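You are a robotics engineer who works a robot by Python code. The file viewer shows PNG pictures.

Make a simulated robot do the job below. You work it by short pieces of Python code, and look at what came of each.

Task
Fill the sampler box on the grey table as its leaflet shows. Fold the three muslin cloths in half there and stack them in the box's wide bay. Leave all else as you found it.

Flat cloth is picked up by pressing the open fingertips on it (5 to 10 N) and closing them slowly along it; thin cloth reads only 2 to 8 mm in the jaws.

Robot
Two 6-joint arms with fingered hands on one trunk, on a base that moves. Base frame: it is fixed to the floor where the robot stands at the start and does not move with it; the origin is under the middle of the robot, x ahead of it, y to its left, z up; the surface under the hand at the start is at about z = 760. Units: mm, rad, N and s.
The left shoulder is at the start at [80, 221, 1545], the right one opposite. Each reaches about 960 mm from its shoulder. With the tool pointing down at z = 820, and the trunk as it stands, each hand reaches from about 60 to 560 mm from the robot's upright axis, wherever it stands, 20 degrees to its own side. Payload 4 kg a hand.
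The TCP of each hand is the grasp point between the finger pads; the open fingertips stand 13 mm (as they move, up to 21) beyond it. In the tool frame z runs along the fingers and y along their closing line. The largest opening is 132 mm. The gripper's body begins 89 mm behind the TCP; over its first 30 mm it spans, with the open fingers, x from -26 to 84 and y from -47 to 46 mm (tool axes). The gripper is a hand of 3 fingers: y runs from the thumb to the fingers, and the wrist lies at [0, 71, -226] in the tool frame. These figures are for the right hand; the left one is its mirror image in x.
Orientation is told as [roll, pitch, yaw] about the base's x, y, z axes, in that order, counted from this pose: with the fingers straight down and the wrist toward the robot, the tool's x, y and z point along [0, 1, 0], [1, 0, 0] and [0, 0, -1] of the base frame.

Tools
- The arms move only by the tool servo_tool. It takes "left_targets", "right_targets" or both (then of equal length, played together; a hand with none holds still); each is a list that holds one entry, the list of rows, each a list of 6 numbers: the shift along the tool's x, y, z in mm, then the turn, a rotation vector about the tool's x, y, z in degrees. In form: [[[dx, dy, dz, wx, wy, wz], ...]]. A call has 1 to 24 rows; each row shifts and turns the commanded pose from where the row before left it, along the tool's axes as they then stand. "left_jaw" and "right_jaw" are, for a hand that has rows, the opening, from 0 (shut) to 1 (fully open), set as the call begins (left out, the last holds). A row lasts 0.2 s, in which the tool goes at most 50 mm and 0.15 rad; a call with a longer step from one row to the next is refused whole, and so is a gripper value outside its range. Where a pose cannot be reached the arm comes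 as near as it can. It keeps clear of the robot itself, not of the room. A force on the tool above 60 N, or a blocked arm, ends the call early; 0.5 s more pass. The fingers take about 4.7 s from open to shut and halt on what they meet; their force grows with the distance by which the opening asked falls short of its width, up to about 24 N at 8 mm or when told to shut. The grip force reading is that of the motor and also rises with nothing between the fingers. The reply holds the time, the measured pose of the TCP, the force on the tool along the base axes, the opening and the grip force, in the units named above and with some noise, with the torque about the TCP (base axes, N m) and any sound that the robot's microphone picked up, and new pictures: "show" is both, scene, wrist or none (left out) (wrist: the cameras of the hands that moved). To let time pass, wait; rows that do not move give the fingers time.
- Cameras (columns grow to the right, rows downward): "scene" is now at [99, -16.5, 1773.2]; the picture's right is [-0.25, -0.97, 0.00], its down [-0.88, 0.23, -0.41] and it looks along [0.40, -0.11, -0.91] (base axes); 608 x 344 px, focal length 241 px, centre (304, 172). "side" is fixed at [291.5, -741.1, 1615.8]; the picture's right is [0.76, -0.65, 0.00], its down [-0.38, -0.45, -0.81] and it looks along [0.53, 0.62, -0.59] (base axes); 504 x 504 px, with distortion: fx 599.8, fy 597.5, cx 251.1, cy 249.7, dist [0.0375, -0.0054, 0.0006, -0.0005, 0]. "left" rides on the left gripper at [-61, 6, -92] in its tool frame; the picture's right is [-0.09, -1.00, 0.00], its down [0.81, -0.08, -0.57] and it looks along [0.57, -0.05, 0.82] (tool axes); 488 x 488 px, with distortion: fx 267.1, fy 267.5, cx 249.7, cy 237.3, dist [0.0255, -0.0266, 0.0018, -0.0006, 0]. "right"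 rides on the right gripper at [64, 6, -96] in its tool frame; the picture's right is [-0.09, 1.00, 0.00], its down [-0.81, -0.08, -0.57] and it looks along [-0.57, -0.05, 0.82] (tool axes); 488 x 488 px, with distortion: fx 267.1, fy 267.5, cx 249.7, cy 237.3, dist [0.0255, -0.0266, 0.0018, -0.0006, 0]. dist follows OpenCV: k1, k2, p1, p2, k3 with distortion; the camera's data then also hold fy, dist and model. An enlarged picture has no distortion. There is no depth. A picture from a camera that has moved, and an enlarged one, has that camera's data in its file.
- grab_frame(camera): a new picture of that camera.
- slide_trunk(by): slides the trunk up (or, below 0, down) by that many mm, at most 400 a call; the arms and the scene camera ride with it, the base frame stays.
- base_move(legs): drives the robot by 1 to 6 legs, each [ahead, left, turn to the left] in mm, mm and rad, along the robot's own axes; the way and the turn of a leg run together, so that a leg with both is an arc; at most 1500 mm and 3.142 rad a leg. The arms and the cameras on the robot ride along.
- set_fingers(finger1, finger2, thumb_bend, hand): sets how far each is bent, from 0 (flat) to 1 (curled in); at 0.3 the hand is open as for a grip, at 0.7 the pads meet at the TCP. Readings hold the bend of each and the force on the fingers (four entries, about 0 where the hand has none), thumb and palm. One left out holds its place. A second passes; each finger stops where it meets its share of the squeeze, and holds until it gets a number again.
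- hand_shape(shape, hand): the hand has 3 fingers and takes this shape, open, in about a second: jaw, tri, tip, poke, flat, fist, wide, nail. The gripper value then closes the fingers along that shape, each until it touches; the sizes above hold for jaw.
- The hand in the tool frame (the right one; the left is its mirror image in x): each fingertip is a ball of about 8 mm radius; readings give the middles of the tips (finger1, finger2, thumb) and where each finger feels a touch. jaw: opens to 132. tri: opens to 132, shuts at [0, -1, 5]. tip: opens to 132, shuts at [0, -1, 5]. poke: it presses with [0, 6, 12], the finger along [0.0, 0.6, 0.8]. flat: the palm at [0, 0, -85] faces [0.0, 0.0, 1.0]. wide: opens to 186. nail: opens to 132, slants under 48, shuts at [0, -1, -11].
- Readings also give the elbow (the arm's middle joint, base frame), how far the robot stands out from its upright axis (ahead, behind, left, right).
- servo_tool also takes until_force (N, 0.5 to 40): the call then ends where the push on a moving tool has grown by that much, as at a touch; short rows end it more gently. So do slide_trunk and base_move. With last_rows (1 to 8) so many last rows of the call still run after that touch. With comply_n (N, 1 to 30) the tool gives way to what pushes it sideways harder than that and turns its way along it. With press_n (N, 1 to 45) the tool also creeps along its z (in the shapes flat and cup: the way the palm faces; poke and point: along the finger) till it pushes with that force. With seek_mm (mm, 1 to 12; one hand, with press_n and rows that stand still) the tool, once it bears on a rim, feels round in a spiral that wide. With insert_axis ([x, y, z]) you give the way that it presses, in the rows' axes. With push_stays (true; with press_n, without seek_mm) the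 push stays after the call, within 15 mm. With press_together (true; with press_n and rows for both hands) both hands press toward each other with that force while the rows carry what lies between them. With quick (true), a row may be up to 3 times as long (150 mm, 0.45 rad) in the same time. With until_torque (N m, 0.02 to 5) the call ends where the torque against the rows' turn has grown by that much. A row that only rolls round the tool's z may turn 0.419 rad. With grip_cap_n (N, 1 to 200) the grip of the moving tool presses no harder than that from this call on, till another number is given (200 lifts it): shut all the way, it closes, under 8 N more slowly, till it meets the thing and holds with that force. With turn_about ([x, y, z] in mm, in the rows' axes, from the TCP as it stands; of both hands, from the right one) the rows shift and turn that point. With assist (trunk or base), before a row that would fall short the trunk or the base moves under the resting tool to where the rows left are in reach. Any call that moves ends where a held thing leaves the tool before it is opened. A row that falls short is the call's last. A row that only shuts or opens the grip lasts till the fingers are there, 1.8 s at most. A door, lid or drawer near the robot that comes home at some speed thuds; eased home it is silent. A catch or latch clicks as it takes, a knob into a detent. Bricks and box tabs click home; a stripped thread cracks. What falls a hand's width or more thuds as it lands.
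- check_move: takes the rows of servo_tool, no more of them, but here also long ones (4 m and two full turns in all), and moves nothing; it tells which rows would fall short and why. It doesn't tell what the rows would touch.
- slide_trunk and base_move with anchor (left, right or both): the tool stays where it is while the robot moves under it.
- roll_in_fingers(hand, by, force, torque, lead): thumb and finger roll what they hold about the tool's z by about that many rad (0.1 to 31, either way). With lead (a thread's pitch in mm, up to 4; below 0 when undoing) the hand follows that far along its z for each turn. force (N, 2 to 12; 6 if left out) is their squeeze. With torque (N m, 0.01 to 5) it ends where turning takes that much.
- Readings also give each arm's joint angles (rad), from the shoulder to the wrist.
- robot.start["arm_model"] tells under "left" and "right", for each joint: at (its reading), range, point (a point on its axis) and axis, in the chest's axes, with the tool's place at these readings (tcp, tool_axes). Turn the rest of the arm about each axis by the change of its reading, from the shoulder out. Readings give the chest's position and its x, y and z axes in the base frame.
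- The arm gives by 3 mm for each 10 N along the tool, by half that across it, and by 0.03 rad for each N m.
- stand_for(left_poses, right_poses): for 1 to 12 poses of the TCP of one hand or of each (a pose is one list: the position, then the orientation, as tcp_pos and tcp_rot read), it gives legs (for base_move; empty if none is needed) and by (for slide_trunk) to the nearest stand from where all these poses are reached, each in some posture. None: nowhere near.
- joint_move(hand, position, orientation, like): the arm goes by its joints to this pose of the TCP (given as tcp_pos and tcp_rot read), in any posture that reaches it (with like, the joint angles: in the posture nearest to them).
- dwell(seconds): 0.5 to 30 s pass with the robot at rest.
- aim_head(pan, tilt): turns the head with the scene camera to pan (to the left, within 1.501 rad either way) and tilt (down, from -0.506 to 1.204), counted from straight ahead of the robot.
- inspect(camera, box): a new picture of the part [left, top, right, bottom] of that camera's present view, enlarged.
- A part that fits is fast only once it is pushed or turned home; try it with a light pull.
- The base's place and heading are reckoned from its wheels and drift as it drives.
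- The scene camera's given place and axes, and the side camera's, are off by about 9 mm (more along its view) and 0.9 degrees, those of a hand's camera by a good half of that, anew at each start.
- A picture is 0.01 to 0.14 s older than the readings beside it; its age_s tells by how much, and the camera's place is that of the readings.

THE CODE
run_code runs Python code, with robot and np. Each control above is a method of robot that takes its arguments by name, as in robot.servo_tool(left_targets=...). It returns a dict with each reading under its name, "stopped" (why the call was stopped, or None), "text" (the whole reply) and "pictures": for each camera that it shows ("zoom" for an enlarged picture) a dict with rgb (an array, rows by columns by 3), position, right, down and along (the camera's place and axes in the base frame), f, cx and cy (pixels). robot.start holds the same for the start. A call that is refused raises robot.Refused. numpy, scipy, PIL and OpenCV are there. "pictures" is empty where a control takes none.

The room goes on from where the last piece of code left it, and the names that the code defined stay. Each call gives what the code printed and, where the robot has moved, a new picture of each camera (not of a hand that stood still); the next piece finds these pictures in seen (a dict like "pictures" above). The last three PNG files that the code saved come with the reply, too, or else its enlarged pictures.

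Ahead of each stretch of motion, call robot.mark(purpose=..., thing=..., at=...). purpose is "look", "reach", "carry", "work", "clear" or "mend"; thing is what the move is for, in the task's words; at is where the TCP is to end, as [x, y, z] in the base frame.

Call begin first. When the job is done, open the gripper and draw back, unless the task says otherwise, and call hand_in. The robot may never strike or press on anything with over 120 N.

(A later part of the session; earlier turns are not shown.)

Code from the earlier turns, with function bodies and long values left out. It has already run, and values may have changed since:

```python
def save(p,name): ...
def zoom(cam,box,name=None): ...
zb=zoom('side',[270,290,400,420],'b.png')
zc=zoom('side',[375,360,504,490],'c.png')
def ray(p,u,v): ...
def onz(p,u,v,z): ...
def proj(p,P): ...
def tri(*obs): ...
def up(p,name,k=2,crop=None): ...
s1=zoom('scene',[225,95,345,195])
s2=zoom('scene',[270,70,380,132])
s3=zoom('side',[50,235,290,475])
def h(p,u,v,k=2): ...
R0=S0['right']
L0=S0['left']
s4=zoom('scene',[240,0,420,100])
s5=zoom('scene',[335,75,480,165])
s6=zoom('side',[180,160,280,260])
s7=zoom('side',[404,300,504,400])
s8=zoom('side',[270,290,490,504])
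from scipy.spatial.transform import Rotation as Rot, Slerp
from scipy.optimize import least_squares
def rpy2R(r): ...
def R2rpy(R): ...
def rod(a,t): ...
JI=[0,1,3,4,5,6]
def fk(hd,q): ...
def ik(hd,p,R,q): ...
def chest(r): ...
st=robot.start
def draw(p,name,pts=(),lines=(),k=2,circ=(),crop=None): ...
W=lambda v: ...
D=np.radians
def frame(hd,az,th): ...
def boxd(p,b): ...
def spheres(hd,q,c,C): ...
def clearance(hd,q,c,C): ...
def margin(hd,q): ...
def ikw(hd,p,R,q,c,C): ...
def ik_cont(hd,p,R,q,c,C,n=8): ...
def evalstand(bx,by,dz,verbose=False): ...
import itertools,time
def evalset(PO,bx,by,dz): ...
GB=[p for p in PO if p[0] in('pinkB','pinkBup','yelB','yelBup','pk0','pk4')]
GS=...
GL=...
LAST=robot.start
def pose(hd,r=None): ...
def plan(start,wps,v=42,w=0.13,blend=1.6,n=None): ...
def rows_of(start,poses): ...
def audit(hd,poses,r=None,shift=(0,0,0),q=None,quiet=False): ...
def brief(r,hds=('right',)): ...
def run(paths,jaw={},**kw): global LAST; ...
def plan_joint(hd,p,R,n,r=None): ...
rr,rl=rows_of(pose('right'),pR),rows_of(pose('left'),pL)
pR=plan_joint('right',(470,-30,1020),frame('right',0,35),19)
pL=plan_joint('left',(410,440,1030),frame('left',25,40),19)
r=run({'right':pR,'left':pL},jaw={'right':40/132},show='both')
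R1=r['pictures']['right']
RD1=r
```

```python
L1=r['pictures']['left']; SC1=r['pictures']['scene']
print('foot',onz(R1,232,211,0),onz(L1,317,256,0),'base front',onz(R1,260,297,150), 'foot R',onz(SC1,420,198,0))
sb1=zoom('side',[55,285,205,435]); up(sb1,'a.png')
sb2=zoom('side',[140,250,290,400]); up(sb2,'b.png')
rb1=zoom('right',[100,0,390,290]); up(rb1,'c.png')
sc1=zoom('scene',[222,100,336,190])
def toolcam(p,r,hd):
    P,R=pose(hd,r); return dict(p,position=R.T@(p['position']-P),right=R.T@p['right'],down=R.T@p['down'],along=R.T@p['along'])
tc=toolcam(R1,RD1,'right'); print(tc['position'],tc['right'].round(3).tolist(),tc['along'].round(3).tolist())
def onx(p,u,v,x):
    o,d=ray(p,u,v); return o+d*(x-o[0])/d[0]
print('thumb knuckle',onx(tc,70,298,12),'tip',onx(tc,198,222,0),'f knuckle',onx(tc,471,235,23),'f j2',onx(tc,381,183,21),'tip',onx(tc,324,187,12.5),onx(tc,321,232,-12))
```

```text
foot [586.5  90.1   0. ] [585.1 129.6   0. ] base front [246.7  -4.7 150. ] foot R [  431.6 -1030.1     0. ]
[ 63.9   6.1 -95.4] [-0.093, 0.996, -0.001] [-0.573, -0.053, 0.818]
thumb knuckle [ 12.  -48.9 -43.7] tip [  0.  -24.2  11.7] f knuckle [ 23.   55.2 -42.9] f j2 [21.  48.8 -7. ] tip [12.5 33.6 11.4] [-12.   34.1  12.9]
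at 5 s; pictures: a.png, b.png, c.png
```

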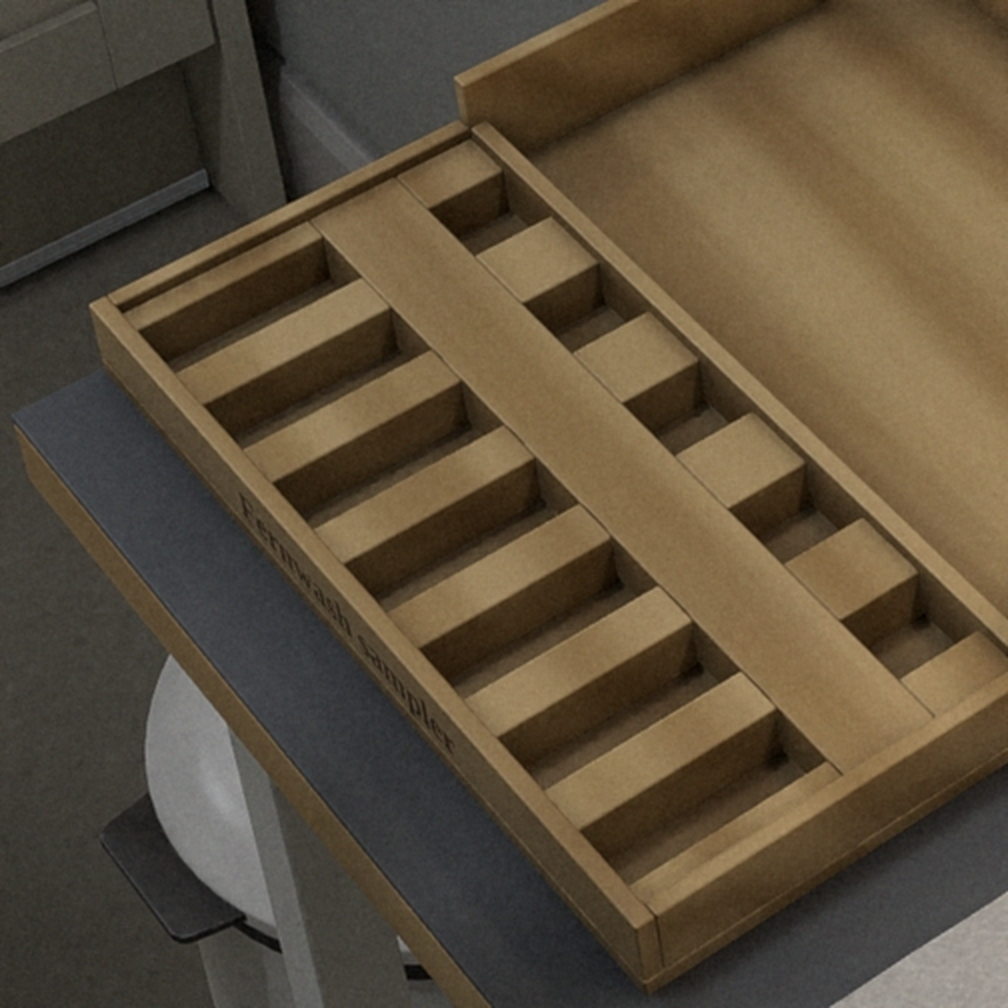

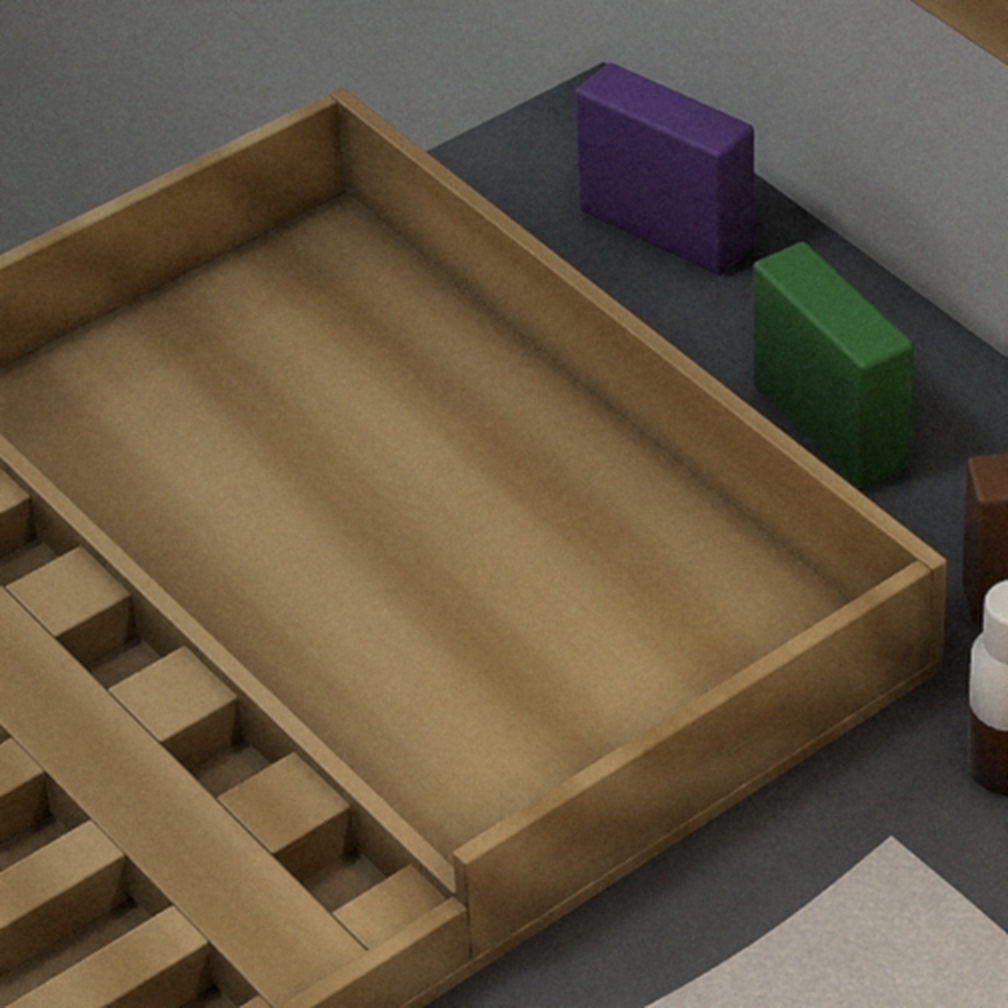

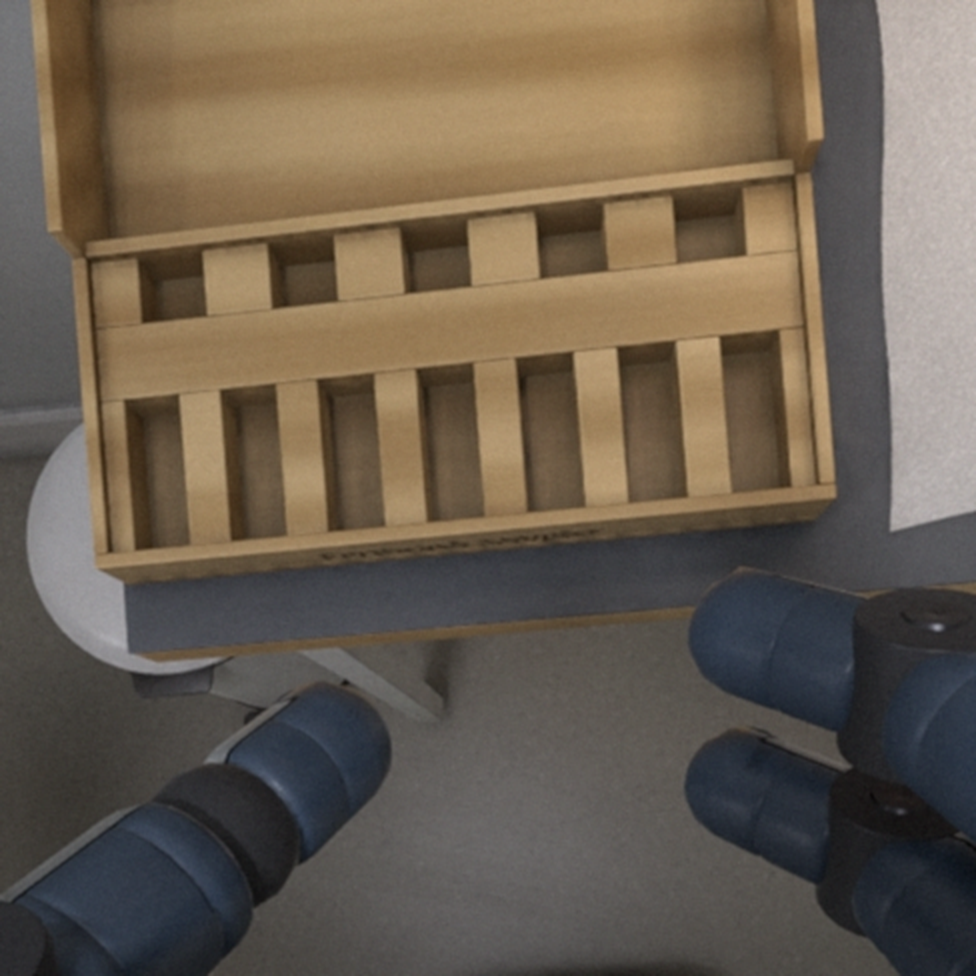

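```python
robot.mark(purpose='reach',thing='pink bottle',at=[924,-503,803])
r=robot.base_move(legs=[[228,-158,0.003]]); LAST=r; brief(r,('right','left')); print(r['robot x, y, heading'])
r=robot.slide_trunk(by=-105); LAST=r; brief(r,('right','left')); RD2=r
R2=robot.grab_frame(camera='right')['pictures']['right']; up(R2,'a.png')
sc2=robot.grab_frame(camera='scene')['pictures']['scene']
```

```text
t 7.9 stopped None chest [227.6, -157.2, 1544.6]
right [694.3, -189.9, 1020.9] [0.613, 0.0, -1.576] F [1.6, -1.0, 0.9] w 39.3 g 0.1 ff [0.1, 0.0, 0.0, 0.1, 0.1, 0.0] tips [[12.6, 27.9, 5.2], [-11.9, 27.4, 5.5], [-0.6, -29.1, 4.0]]
left [635.1, 281.1, 1031.1] [-0.702, 0.002, 2.0] F [-0.9, 0.1, -0.6] w 131.9 g 0.0 ff [0.0, 0.0, 0.0, 0.0, 0.0, 0.0] tips [[-12.3, 73.8, 4.6], [11.8, 73.8, 4.6], [-0.1, -74.9, 3.9]]
[228.8, -156.2, -0.003]
t 9.8 stopped None chest [228.3, -157.7, 1439.2]
right [694.4, -189.8, 916.1] [0.613, 0.0, -1.576] F [1.2, -0.7, 1.1] w 39.3 g 0.0 ff [0.0, 0.1, 0.1, 0.0, 0.0, 0.0] tips [[12.6, 27.9, 5.2], [-11.9, 27.4, 5.5], [-0.6, -29.1, 4.0]]
left [635.1, 280.5, 926.1] [-0.702, 0.002, 2.0] F [-0.6, 0.1, -0.7] w 131.9 g 0.0 ff [0.0, 0.1, 0.1, 0.0, 0.0, 0.0] tips [[-12.3, 73.8, 4.6], [11.8, 73.8, 4.6], [-0.1, -74.9, 3.9]]
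at 10 s; pictures: scene, right, left, side, a.png
```

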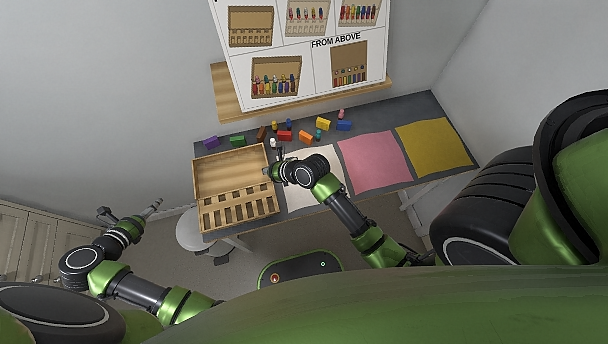

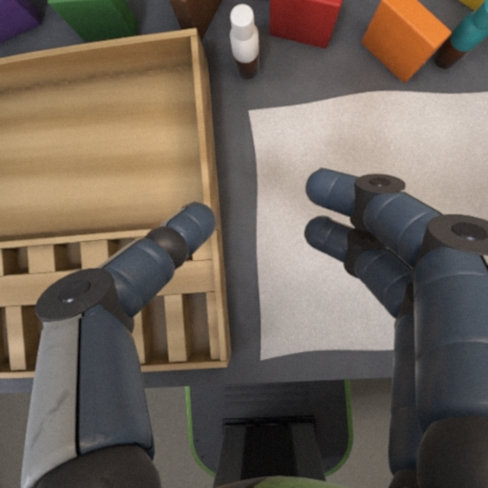

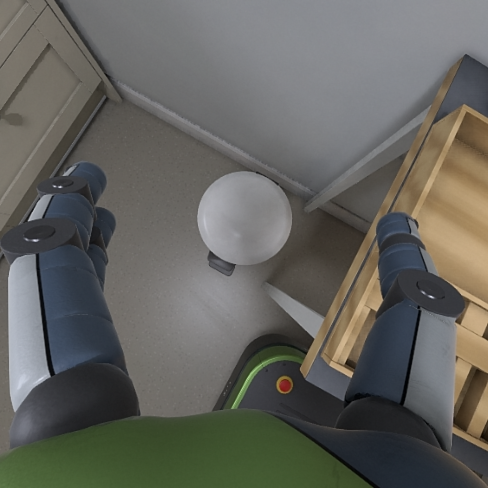

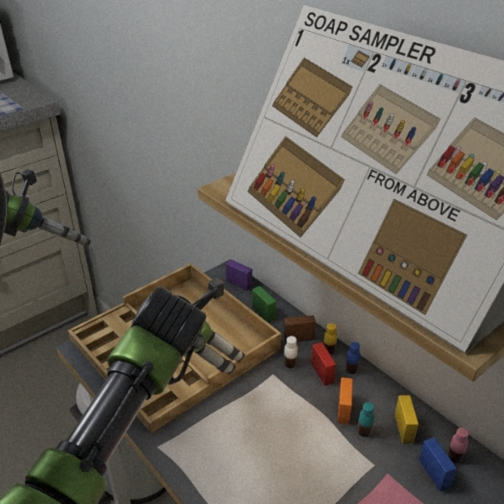

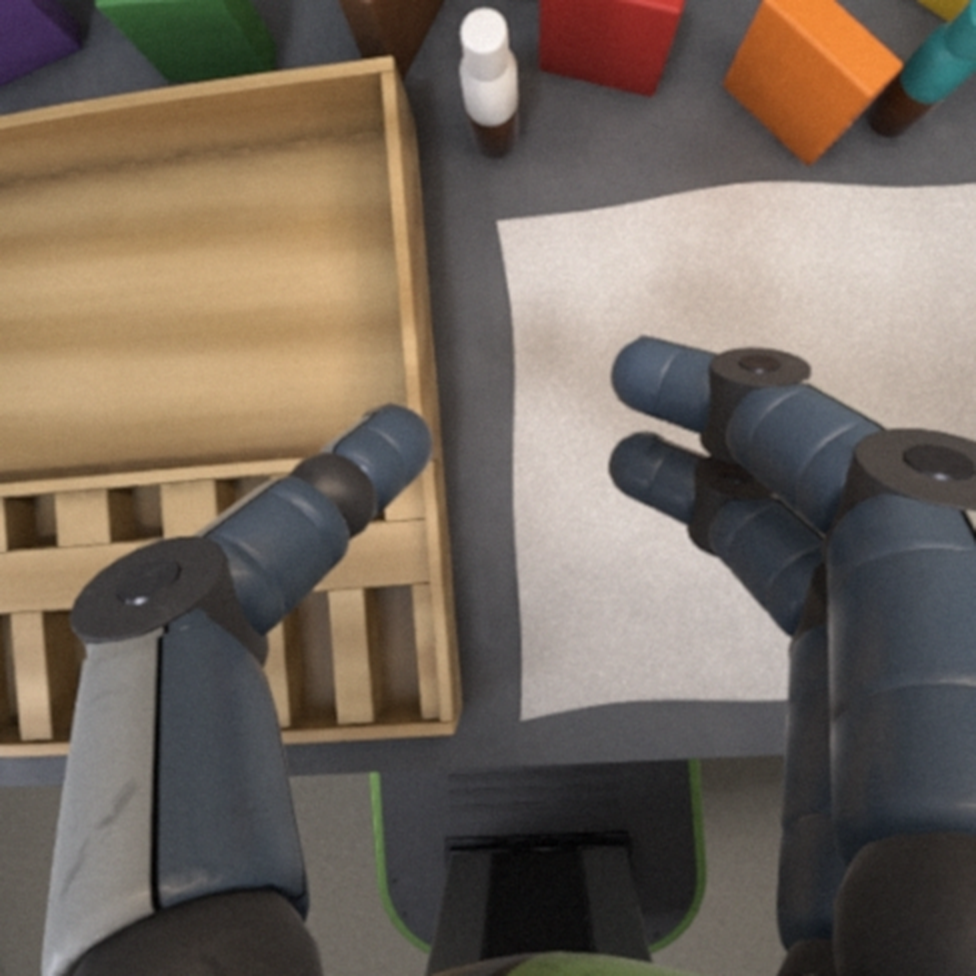

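```python
L2=seen['left']
sc3=zoom('scene',[175,140,340,240]); up(sc3,'a.png')
sc4=zoom('scene',[255,100,365,162]); up(sc4,'b.png')
sc5=zoom('scene',[210,0,400,108]); up(sc5,'c.png')
sc6=zoom('scene',[185,112,295,174])
sc7=zoom('scene',[270,95,490,220])
```

```text
at 10 s; pictures: a.png, b.png, c.png
```

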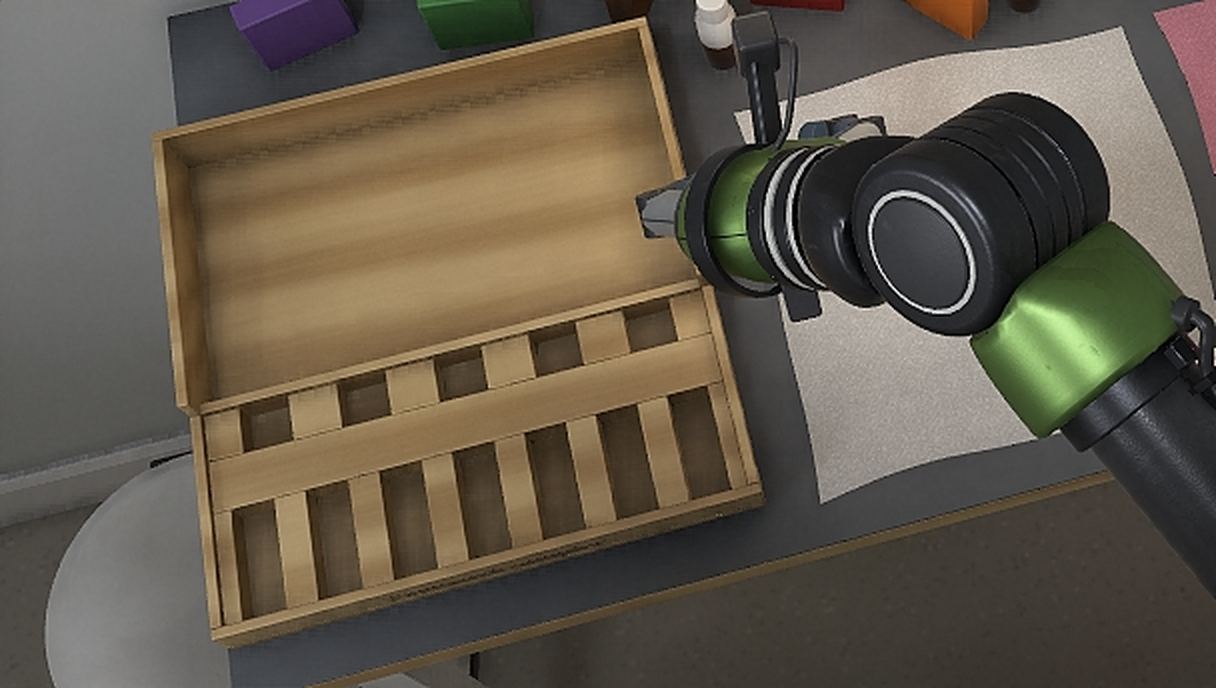

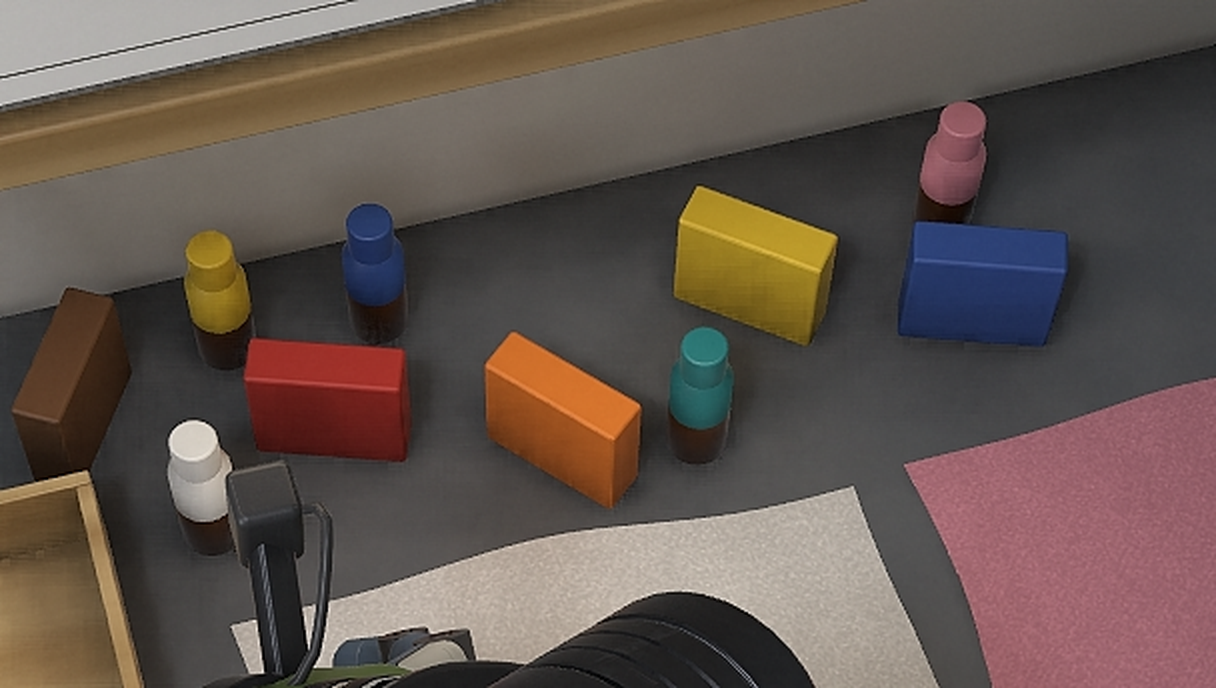

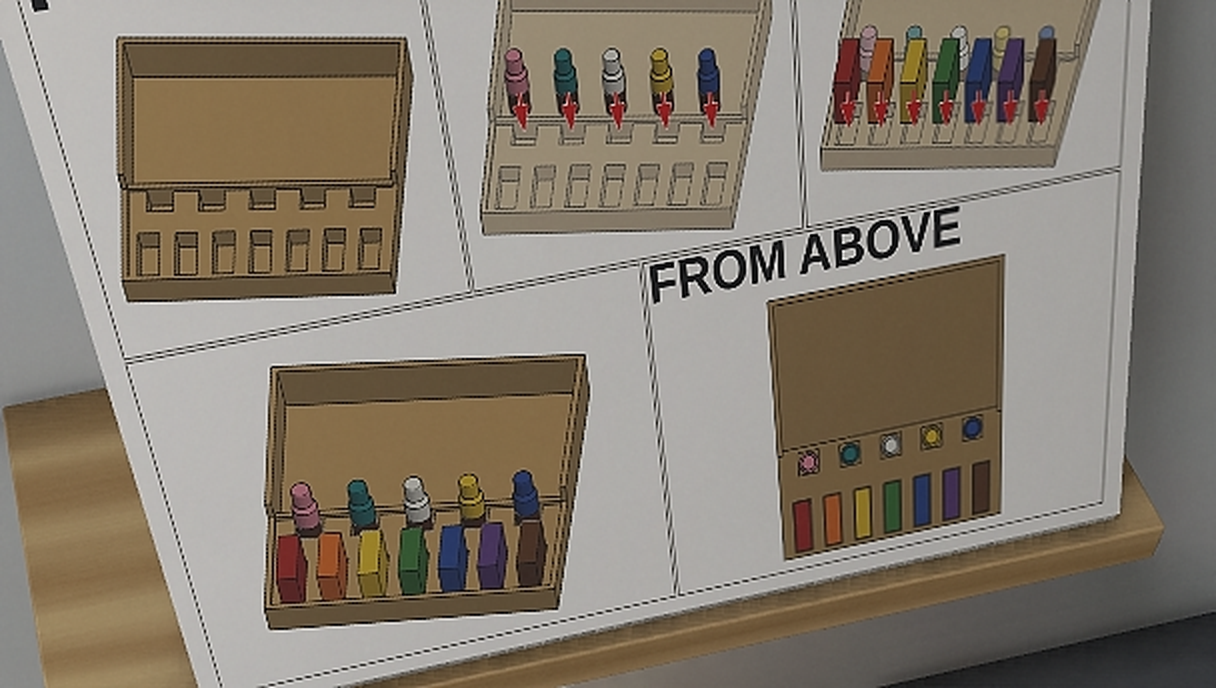

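```python
up(sc6,'a.png'); up(R0,'b.png'); up(L2,'c.png')
```

```text
at 10 s; pictures: a.png, b.png, c.png
```

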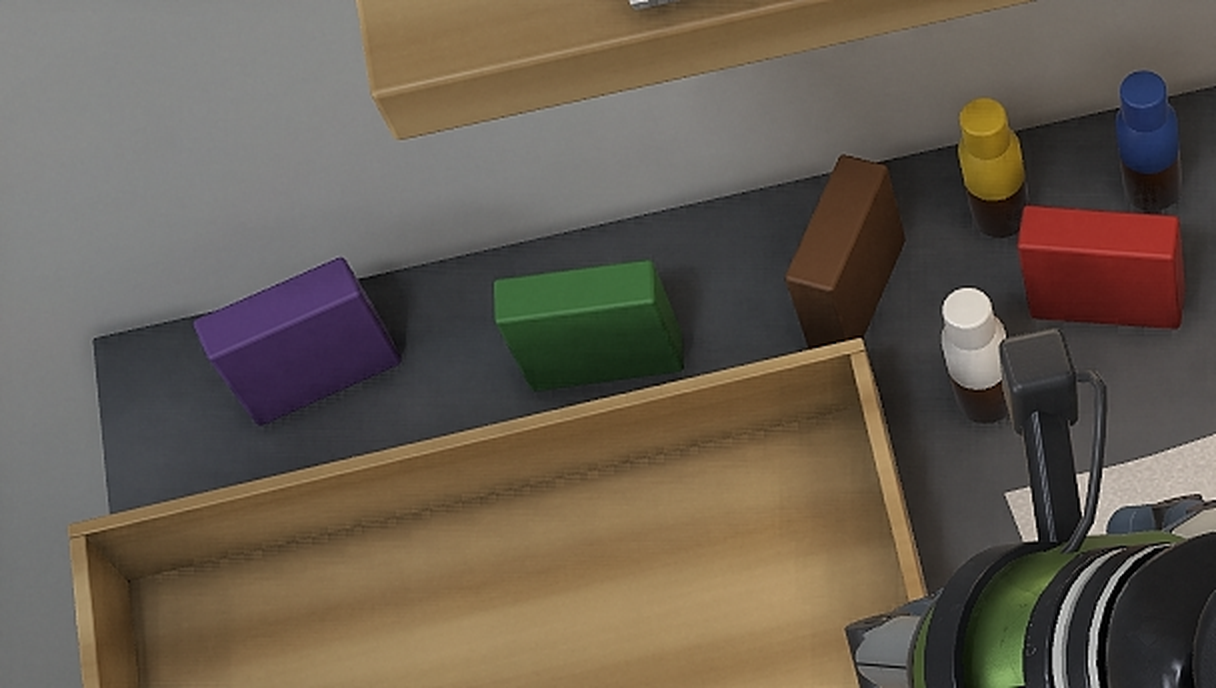

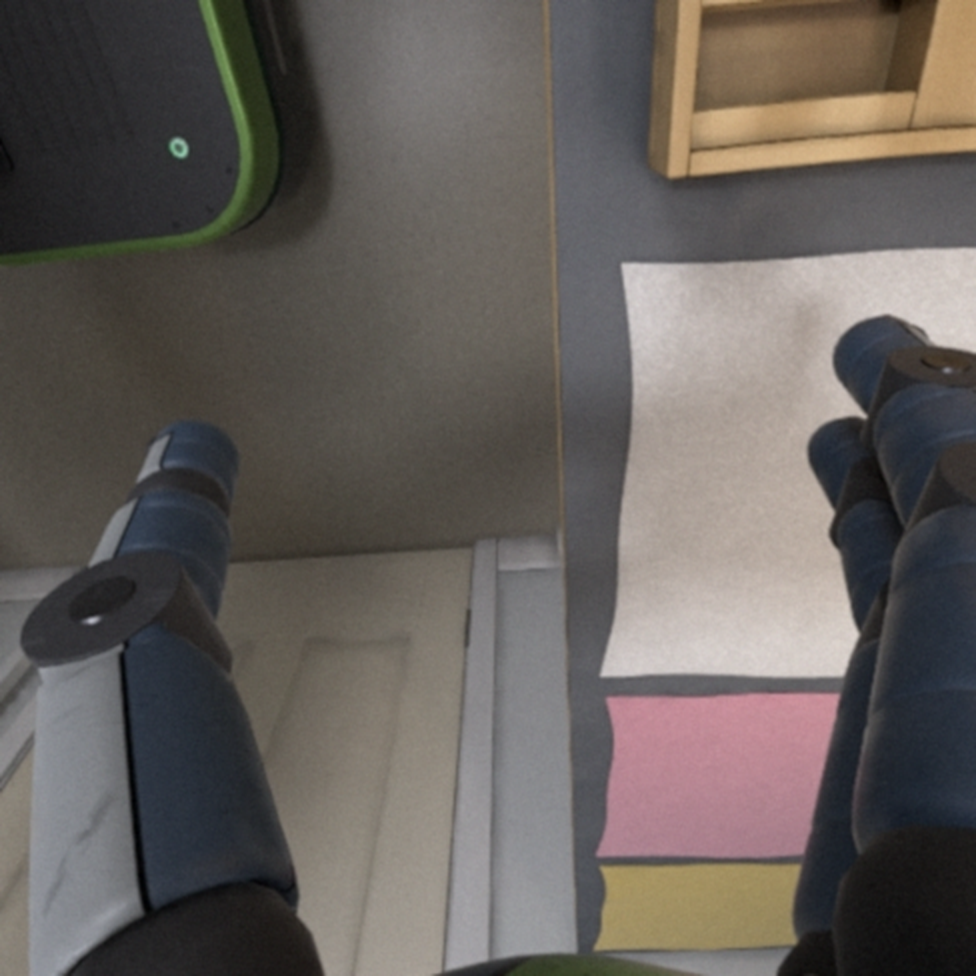

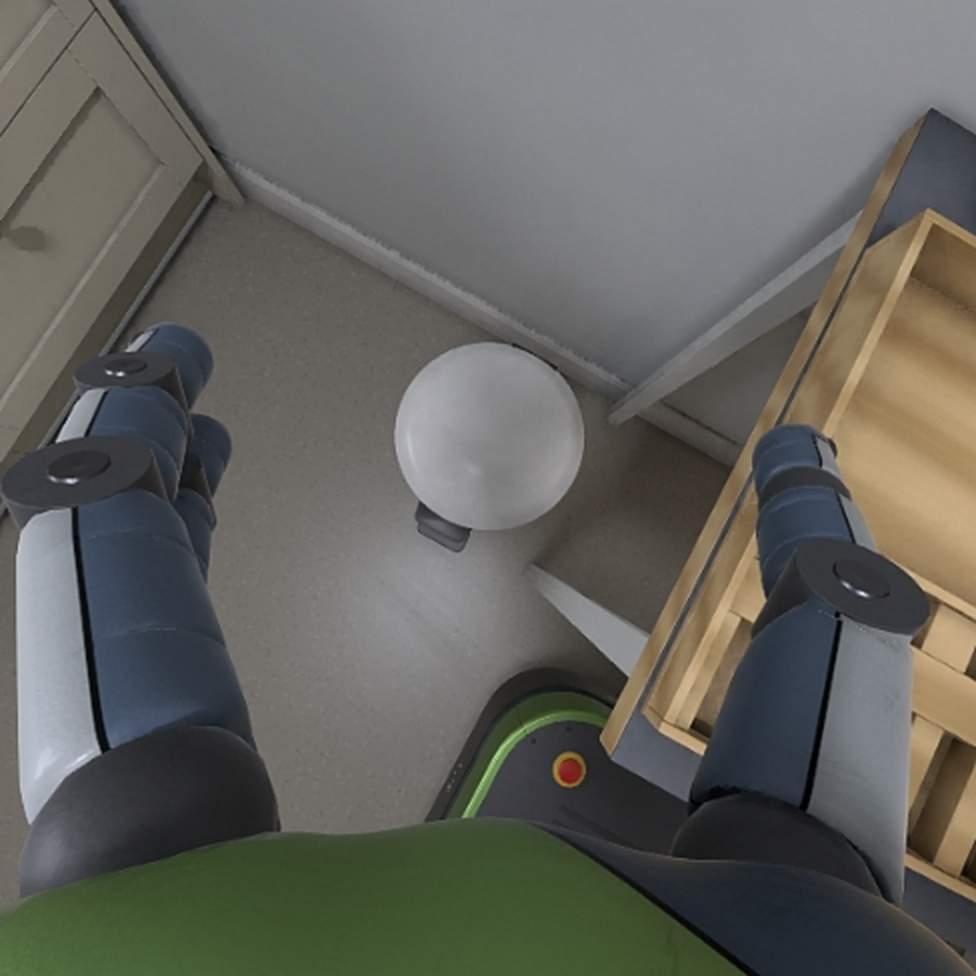

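```python
OBS=[]  # (name, pic, cam, stand, u, v, sigma_px)
def add(p,cam,stand,d,sig=0.7,k=2):
    for n,(u,v) in d.items(): OBS.append((n,p,cam,stand,(u+.5)/k-.5,(v+.5)/k-.5,sig))
def seq(pref,l,suf=('l','r')):
    o={}
    for i,x in enumerate(l):
        for s,y in zip(suf,x):
            if y is not None: o[f'{pref}{i}{s}']=y
    return o
add(sb1,'side',None,{'NLt':(89,303),'NRt':(639,929),'NRb':(648,993),'HLo':(454,77),'tNL':(12,416),
 **seq('P',[((428,209),(475,256)),((523,304),(573,353)),((622,402),(676,456)),((729,509),(785,564)),((841,621),(901,681))]),
 **seq('Q',[((502,170),(551,217)),((598,263),(648,312)),((698,361),(750,413)),((805,465),(861,518)),((917,573),(976,632))]),
 **seq('S',[((323,236),(361,278)),((391,308),(430,350)),((462,381),(503,425)),((535,458),(579,504)),((612,539),(657,586)),((692,622),(740,671)),((776,710),(826,762))])},1.0)
add(sb2,'side',None,{'FLt':(342,89),'FRt':(946,562),'FRb':(941,669),'wFL':(891,835),'HRo':(466,864),'bayFL':(347,193)},1.0)
add(s3,'side',None,{'wNL':(451,891)},0.8)
add(s8,'side',None,{'wFR':(479,824),'pFL':(537,861),'bW':(99,247),'bY':(284,186),'bB':(390,274),'bT':(451,554),'bP':(880,669)},0.8)
add(s6,'side',None,{'shLb':(182,385)},2); add(s7,'side',None,{'shRb':(696,820)},2)
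add(rb1,'right',0,{'NLt':(98,568),'NRt':(836,497),'HLo':(49,232),'HRo':(822,139),'wNL':(891,531),'tNL':(130,652),
 **seq('P',[((142,323),(207,316)),((273,309),(338,302)),((406,294),(472,287)),((540,279),(607,271)),((677,263),(746,257))]),
 **seq('S',[((124,400),(179,394)),((220,390),(276,384)),((317,380),(374,374)),((416,369),(474,363)),((516,358),(574,352)),((617,347),(676,341)),((720,336),(779,331))])},0.8)
add(R0,'right',0,{'NRt':(668,179),'wNL':(621,262),'wNR':(601,676),'pNL':(607,697),'pNR':(597,857),'yNL':(598,865)},0.8)
add(R2,'right',1,{'FRt':(393,57),'NRt':(455,735),'wFL':(497,221),'wNL':(521,719),'bW':(484,29),'S6r':(413,584),'S6l':(364,587),'S5r':(328,590),'P1r':(57,547),'P2l':(110,543),'P2r':(163,539)},0.7)
add(s1,'scene',0,{'NLt':(307,573),'NRt':(746,459),'FLt':(234,187),'FRt':(637,98),'wFL':(708,182),'wNL':(793,480),'wNR':(1141,401),'wFR':(1031,115),'pFL':(1057,105),'pNL':(1171,387),'tNL':(326,633),'tFL':(229,106),'bW':(694,78)},0.7)
add(s2,'scene',0,{'bW':(305,401),'bY':(311,251),'bB':(444,231),'bT':(727,329),'bP':(938,152),'wFR':(846,463),'pFL':(888,445),'wFL':(328,570)},0.7)
add(s4,'scene',0,{'shLb':(182,558),'shRb':(1062,381)},1.0)
add(s5,'scene',0,{'pFL':(170,269),'pFR':(514,198),'pNR':(665,502),'pNL':(296,586),'yNL':(696,489),'yFL':(541,187),'yFR':(869,119),'yNR':(1049,407),'wNR':(265,600),'wFR':(142,280),'tNR':(1088,427)},0.7)
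add(sc3,'scene',1,{'NLt':(212,637),'NRt':(762,493),'FLt':(152,134),'FRt':(645,17),'HLo':(177,406),'wFL':(734,113),'wNL':(821,504),'wFR':(1121,27),'pFL':(1153,14),'tFL':(167,18),
 **seq('P',[((245,454),(294,442)),((343,429),(391,417)),((440,404),(488,391)),((536,379),(583,367)),((631,354),(678,342))]),
 **seq('S',[((231,510),(273,500)),((303,491),(346,481)),((378,473),(420,462)),((451,454),(493,443)),((524,435),(565,424)),((597,415),(637,405)),((668,397),(708,386))])},0.7)
add(sc4,'scene',1,{'bW':(193,440),'bY':(209,249),'bB':(369,222),'bT':(705,346),'bP':(962,119),'wFR':(854,486),'pFL':(904,465),'wFL':(231,625),'FRt':(87,471)},0.7)
add(sc6,'scene',1,{'FLt':(69,526),'FRt':(862,338),'tFL':(93,340),'wFL':(1004,493),'shLb':(399,138),'bW':(967,308),'bY':(983,116),'bB':(1143,89),'bayFL':(131,580)},0.7)
add(L2,'left',1,{'FLt':(929,209),'tFL':(932,108),'tNL':(611,757),'NLt':(662,729)},0.8)
add(L1,'left',0,{'tNL':(437.5,264)},0.8,k=1)
add(L0,'left',0,{'tNL':(329,72),'NLt':(298,68)},0.8,k=1)
TIPS=[]
def addtips(p,r,hd,px,sig):
    t=toolcam(p,r,hd)
    for T,uv in zip(r[hd+'_fingertips'],px):
        if uv: TIPS.append((t,hd,np.array(T,float),(uv[0]+.5)/2-.5,(uv[1]+.5)/2-.5,sig))
addtips(R2,RD2,'right',[(647,374),(640,466),(398,440)],1.2)
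addtips(R0,st,'right',[(873,356),(843,451),(203,455)],2.5)
addtips(L2,RD2,'left',[(175,360),(198,447),(788,458)],2.5)
CAMS=['side','scene','right','left']
CAL={c:np.zeros(6) for c in CAMS}; STAND={0:np.zeros(3)}
def corr(p,cam,stand=1,cal=None,stands=None):
    x=(cal or CAL)[cam]; M=np.stack([p['right'],p['down'],p['along']],1); U,_,Vt=np.linalg.svd(M); M=U@Vt
    pos=np.array(p['position'])+M@x[:3]; M=M@Rot.from_rotvec(x[3:]/1000).as_matrix()
    S=(stands or STAND).get(stand)
    if S is not None and cam!='side':
        Z=Rot.from_rotvec([0,0,S[2]/1000]).as_matrix(); pos=Z@pos+[S[0],S[1],0]; M=Z@M
    return dict(p,position=pos,right=M[:,0],down=M[:,1],along=M[:,2])
PTS={}
def ba(extra=None,show=True):
    names=sorted(set(o[0] for o in OBS if sum(1 for q in OBS if q[0]==o[0])>1 )); sk=sorted(STAND)
    X0=[]
    for n in names:
        ob=[o for o in OBS if o[0]==n]
        X0.append(PTS[n] if n in PTS else tri(*[(corr(o[1],o[2],o[3]),o[4],o[5]) for o in ob])[0])
    groups={}
    for o in OBS:
        if o[0] in names: groups.setdefault(id(o[1]),[]).append(o)
    def unpack(x):
        cal={c:x[6*i:6*i+6] for i,c in enumerate(CAMS)}; s={k:x[24+3*i:27+3*i] for i,k in enumerate(sk)}
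        return cal,s,dict(zip(names,x[24+3*len(sk):].reshape(-1,3)))
    lab=[]
    def f(x):
        cal,s,Pn=unpack(x); res=[]; lab.clear()
        for g in groups.values():
            p=corr(g[0][1],g[0][2],g[0][3],cal,s); e=(proj(p,[Pn[o[0]] for o in g])-[[o[4],o[5]] for o in g])/np.array([[o[6]] for o in g]); res.append(e.ravel()); lab.extend([(o[0],o[2],o[3]) for o in g for _ in(0,1)])
        for t,hd,T,u,v,sg in TIPS: res.append((proj(corr(t,hd,None,cal,s),T)[0]-[u,v])/sg); lab.extend([('tip',hd,0)]*2)
        for c in CAMS: res.append(cal[c]/(np.r_[[8]*3,[14]*3] if c in('side','scene') else np.r_[[4]*3,[7]*3]))
        for k in sk: res.append(s[k]/[5,5,6])
        if extra: res.append(extra(Pn))
        return np.concatenate(res)
    x0=np.r_[np.concatenate([CAL[c] for c in CAMS]),np.concatenate([STAND[k] for k in sk]),np.ravel(X0)]
    sol=least_squares(f,x0,loss='soft_l1',f_scale=1.5,x_scale='jac',max_nfev=30); cal,s,Pn=unpack(sol.x); CAL.update(cal); STAND.update(s); PTS.update(Pn); e=f(sol.x)
    if show:
        sd=np.sqrt(np.diag(np.linalg.inv(sol.jac.T@sol.jac)))
        for i,c in enumerate(CAMS): print(c,CAL[c],'+-',sd[6*i:6*i+6])
        print(STAND,'rms',np.sqrt((e[:len(lab)]**2).mean()).round(2)); print([(lab[i],round(e[i],1)) for i in np.argsort(-np.abs(e[:len(lab)]))[:8]])
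def flat(Pn):
    cl=[n for n in Pn if n[0] in 'wpy' and n[1] in 'NF']; z=np.array([Pn[n][2] for n in cl]); 
    ins=np.array([Pn[n][2] for n in Pn if n[0] in 'PQS' and n[1].isdigit()]); bt=np.array([Pn[n][2] for n in Pn if n in('bW','bY','bB','bT','bP')])
    return np.r_[(z-z.mean())/1.0,(ins-ins.mean())/0.5,(bt-bt.mean())/0.5]
t=time.time(); ba(flat); print(time.time()-t)
for n in sorted(PTS): print(n,PTS[n],end='; ')
```

```text
side [-0.8 -2.3  0.2 -9.5 -1.8  1.8] +- [2.8 2.9 2.4 2.6 2.5 2.1]
scene [-1.6  2.7  7.1  1.3  0.2  7.4] +- [2.2 1.9 1.7 1.7 2.2 2.4]
right [-4.4  4.9 -3.2  2.  -6.8 -6.6] +- [0.5 0.5 0.7 1.7 1.9 2.3]
left [ -2.6   2.6 -16.7  -9.4  17.8  -1.7] +- [1.5 1.  1.1 3.8 6.9 2.9]
{0: array([ 4. , -0.4, -0.7])} rms 0.53
[(('NRt', 'scene', 0), np.float64(3.6)), (('tNL', 'left', 0), np.float64(3.1)), (('tip', 'right', 0), np.float64(2.7)), (('tNL', 'scene', 0), np.float64(-2.6)), (('NLt', 'scene', 1), np.float64(2.0)), (('NRt', 'scene', 0), np.float64(1.7)), (('tip', 'right', 0), np.float64(-1.3)), (('tip', 'right', 0), np.float64(1.2))]
5.2338457107543945
FLt [868.5 144.4 809.3]; FRt [ 870.4 -145.9  808.2]; HLo [697.5 145.  808.2]; HRo [ 698.6 -146.2  808. ]; NLt [572.9 144.3 791.8]; NRt [ 573.4 -147.3  791.9]; P0l [670.4 120.  787.4]; P0r [670.4  93.1 787.3]; P1l [670.5  66.2 787.3]; P1r [670.6  39.8 787.3]; P2l [670.7  12.7 787.5]; P2r [670.9 -14.  787.3]; P3l [671.  -40.9 787.3]; P3r [671.3 -67.5 787.2]; P4l [671.3 -94.6 787.3]; P4r [ 671.3 -121.5  787. ]; S0l [640.5 129.9 787.4]; S0r [640.3 107.2 787.3]; S1l [640.6  90.5 787.2]; S1r [640.3  67.6 787.3]; S2l [640.5  50.6 787.2]; S2r [640.4  27.7 787.3]; S3l [640.6  10.8 787.3]; S3r [640.6 -12.3 787.3]; S4l [640.7 -29.2 787.3]; S4r [640.7 -51.9 787.4]; S5l [640.9 -69.1 787.4]; S5r [641.  -91.8 787.4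]; S6l [ 641.  -108.9  787.3]; S6r [ 640.9 -131.8  787.3]; bB [ 935.4 -271.3  831.1]; bP [ 921.4 -504.1  831. ]; bT [ 847.9 -377.7  831.2]; bW [ 858.3 -186.2  831.2]; bY [ 939.6 -210.1  831.2]; bayFL [863.3 138.  771.7]; pFL [ 815.9 -453.4  764.9]; pNL [ 566.  -446.6  765.1]; pNR [ 560.9 -693.3  765.2]; shLb [ 761.3  -56.3 1113.5]; shRb [ 761.2 -558.8 1112.5]; tFL [976.2 144.9 767. ]; tNL [542.9 146.4 762.7]; wFL [ 816.3 -183.6  765.4]; wFR [ 811.6 -431.2  765.3]; wNL [ 566.  -176.4  765. ]; wNR [ 561.7 -423.8  765. ]; yNL [ 563.9 -716.3  764.9];
at 10 s; pictures: none, as the robot has not moved
```

```python
from scipy.ndimage import map_coordinates, gaussian_filter
from scipy.spatial import ConvexHull
ZT=764.0
def Rz(a): return Rot.from_rotvec([0,0,a]).as_matrix()
CUBE=np.array(list(itertools.product((-1,1),repeat=3)),float)
def cuboid_pts(c,R,dim,rr=1.5):
    sph=np.array([[np.cos(a)*np.cos(b),np.sin(a)*np.cos(b),np.sin(b)] for a in np.linspace(0,np.pi/2,4) for b in np.linspace(0,np.pi/2,4)])
    return np.concatenate([(s*(np.array(dim)/2-rr+rr*sph))@R.T+c for s in CUBE])
def cyl_pts(c,R,prof,n=32):
    a=np.linspace(0,2*np.pi,n,endpoint=False)
    return np.concatenate([np.stack([r*np.cos(a),r*np.sin(a),0*a+z],1)@R.T+c for r,z in prof])
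def hull_samples(p,Pts,step=5):
    uv=proj(p,Pts); H=ConvexHull(uv).vertices; S=[]
    for i,j in zip(H,np.roll(H,-1)):
        d=uv[j]-uv[i]; L=np.linalg.norm(d); n=np.array([d[1],-d[0]])/L; m=int(L/step+np.random.rand())
        for t in (np.arange(m)+.5)/max(m,1): S.append((i,j,t,n))
    return S
def edgefit(model,x0,views,prior=None,rad=(6,4,2.5),mask=None,step=5,ret=False):
    """model(x)-> list of convex point sets; outlines are matched to colour edges"""
    x=np.array(x0,float); ims=[gaussian_filter(np.asarray(p['rgb'],float),(0.8,0.8,0)) for p in views]
    for R_ in rad:
        sets=model(x); M=[]
        for vi,(p,im) in enumerate(zip(views,ims)):
            hulls=[ConvexHull(proj(p,s)) for s in sets]
            for si,s in enumerate(sets):
                for i,j,t,n in hull_samples(p,s,step):
                    P3=s[i]*(1-t)+s[j]*t; u=proj(p,P3)[0]
                    if not(8<u[0]<im.shape[1]-8 and 8<u[1]<im.shape[0]-8): continue
                    if any((hh.equations[:,:2]@u+hh.equations[:,2]).max()<1.5 for k,hh in enumerate(hulls) if k!=si): continue
                    if mask and not mask(vi,u,P3): continue
                    ss=np.arange(-R_-.5,R_+.51,.25); q=u+ss[:,None]*n
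                    pr=np.stack([map_coordinates(im[:,:,c],[q[:,1],q[:,0]],order=1) for c in range(3)],1); g=np.linalg.norm(pr[4:]-pr[:-4],axis=1); sm=ss[2:-2]
                    k=int((g*np.exp(-.5*(sm/(1.5*R_))**2)).argmax())
                    if g[k]<4 or k in(0,len(g)-1): continue
                    w=np.maximum(g-0.7*g[k],0)*(np.abs(sm-sm[k])<1.6); M.append((vi,si,i,j,t,n,u+n*(w@sm/w.sum())))
        def f(y):
            sets=model(y); out=[]
            for vi,p in enumerate(views):
                mm=[m for m in M if m[0]==vi]
                if mm: out.append(((proj(p,[sets[m[1]][m[2]]*(1-m[4])+sets[m[1]][m[3]]*m[4] for m in mm])-[m[6] for m in mm])*[m[5] for m in mm]).sum(1))
            if prior is not None: out.append((y-np.array(x0))/np.array(prior))
            return np.concatenate(out)
        sol=least_squares(f,x,loss='cauchy',f_scale=0.7,x_scale='jac'); x=sol.x
    e=f(x)[:len(M)]
    return x,len(M),round(float(np.median(np.abs(e))),2)
def outline(p,sets):
    o=[]
    for s in sets:
        H=ConvexHull(proj(p,s)).vertices; o.append(s[np.r_[H,H[0]]])
    return o
cs8,csb2,csb1,czb,czc=[corr(p,'side') for p in(s8,sb2,sb1,zb,zc)]; csc4,csc6,csc3=[corr(p,'scene') for p in(sc4,sc6,sc3)]; cs2=corr(s2,'scene',0)
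for i,x in enumerate([((502,170),(551,217)),((698,361),(750,413)),((917,573),(976,632))]): print([onz(csb1,a/2,b/2,787.3) for a,b in x])
print('rim in',onz(csb1,656/2,917/2,791.8),onz(csb1,107/2,296/2,791.8))
ini={'red':(csc4,[(251,340),(405,349),(407,387),(246,378)]),'orange':(csc4,[(514,331),(641,406),(615,439),(485,365)]),'yellow':(csc4,[(698,186),(838,237),(821,272),(679,220)]),'blue':(csc4,[(915,222),(1067,232),(1066,270),(911,260)]),
'brown':(csc6,[(842,154),(787,279),(832,291),(887,165)]),'green':(csc6,[(495,281),(652,260),(656,299),(497,322)]),'purple':(csc6,[(194,321),(344,257),(361,293),(210,360)])}
SOAP={}
for n,(p,px) in ini.items():
    Q=np.array([onz(p,u/2,v/2,814) for u,v in px]); d=Q[1]-Q[0]+Q[2]-Q[3]; x0=[*Q.mean(0)[:2],np.degrees(np.arctan2(d[1],d[0])),59,19,50,0]
    mod=lambda x:[cuboid_pts(np.array([x[0],x[1],ZT+x[6]+x[5]/2]),Rz(D(x[2])),x[3:6])]
    x,m,e=edgefit(mod,x0,[p,cs8 if n not in('green','purple') else csb2],prior=[5,5,5,3,3,3,3]); SOAP[n]=x; print(n,x,m,e)
BOT={n:PTS[k][:2].copy() for n,k in dict(pink='bP',teal='bT',white='bW',yellow='bY',blue='bB').items()}
CAP=[(9,49),(9,67)]; BODY=[(12,0),(12,44)]
L=[]
for n,x in SOAP.items(): L+=outline(cs8,[cuboid_pts(np.array([x[0],x[1],ZT+x[6]+x[5]/2]),Rz(D(x[2])),x[3:6])])
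for n,b in BOT.items(): L+=outline(cs8,[cyl_pts(np.r_[b,ZT],np.eye(3),pr) for pr in(CAP,BODY)])
draw(cs8,'a.png',lines=L)
zp=zoom('side',[425,420,495,490]); up(zp,'b.png')
zw=zoom('side',[265,322,320,377]); up(zw,'c.png')
```

```text
[array([696.7, 120.5, 787.3]), array([696.8,  92.8, 787.3])]
[array([696.7,  12.8, 787.3]), array([696.4, -14.3, 787.3])]
[array([697. , -94.3, 787.3]), array([ 696.7, -121.6,  787.3])]
rim in [ 578.8 -147.6  791.8] [577.8 143.9 791.8]
red [ 887.9 -241.1 -110.3   59.2   19.3   51.5    0.8] 103 0.08
orange [ 855.1 -325.1 -140.    59.2   19.3   51.2    1.1] 101 0.13
yellow [ 904.2 -417.1 -129.5   59.4   19.5   51.     0.8] 107 0.13
blue [ 872.7 -500.7 -110.3   59.3   19.4   51.2   -0.2] 110 0.28
brown [ 918.7 -147.1  147.8   59.3   19.3   51.6    0.8] 93 0.15
green [914.2 -47.1 -96.5  59.5  19.2  51.8   0.6] 111 0.16
purple [936.7  60.6 -76.5  59.2  19.1  52.2   0.6] 115 0.17
at 10 s; pictures: a.png, b.png, c.png
```

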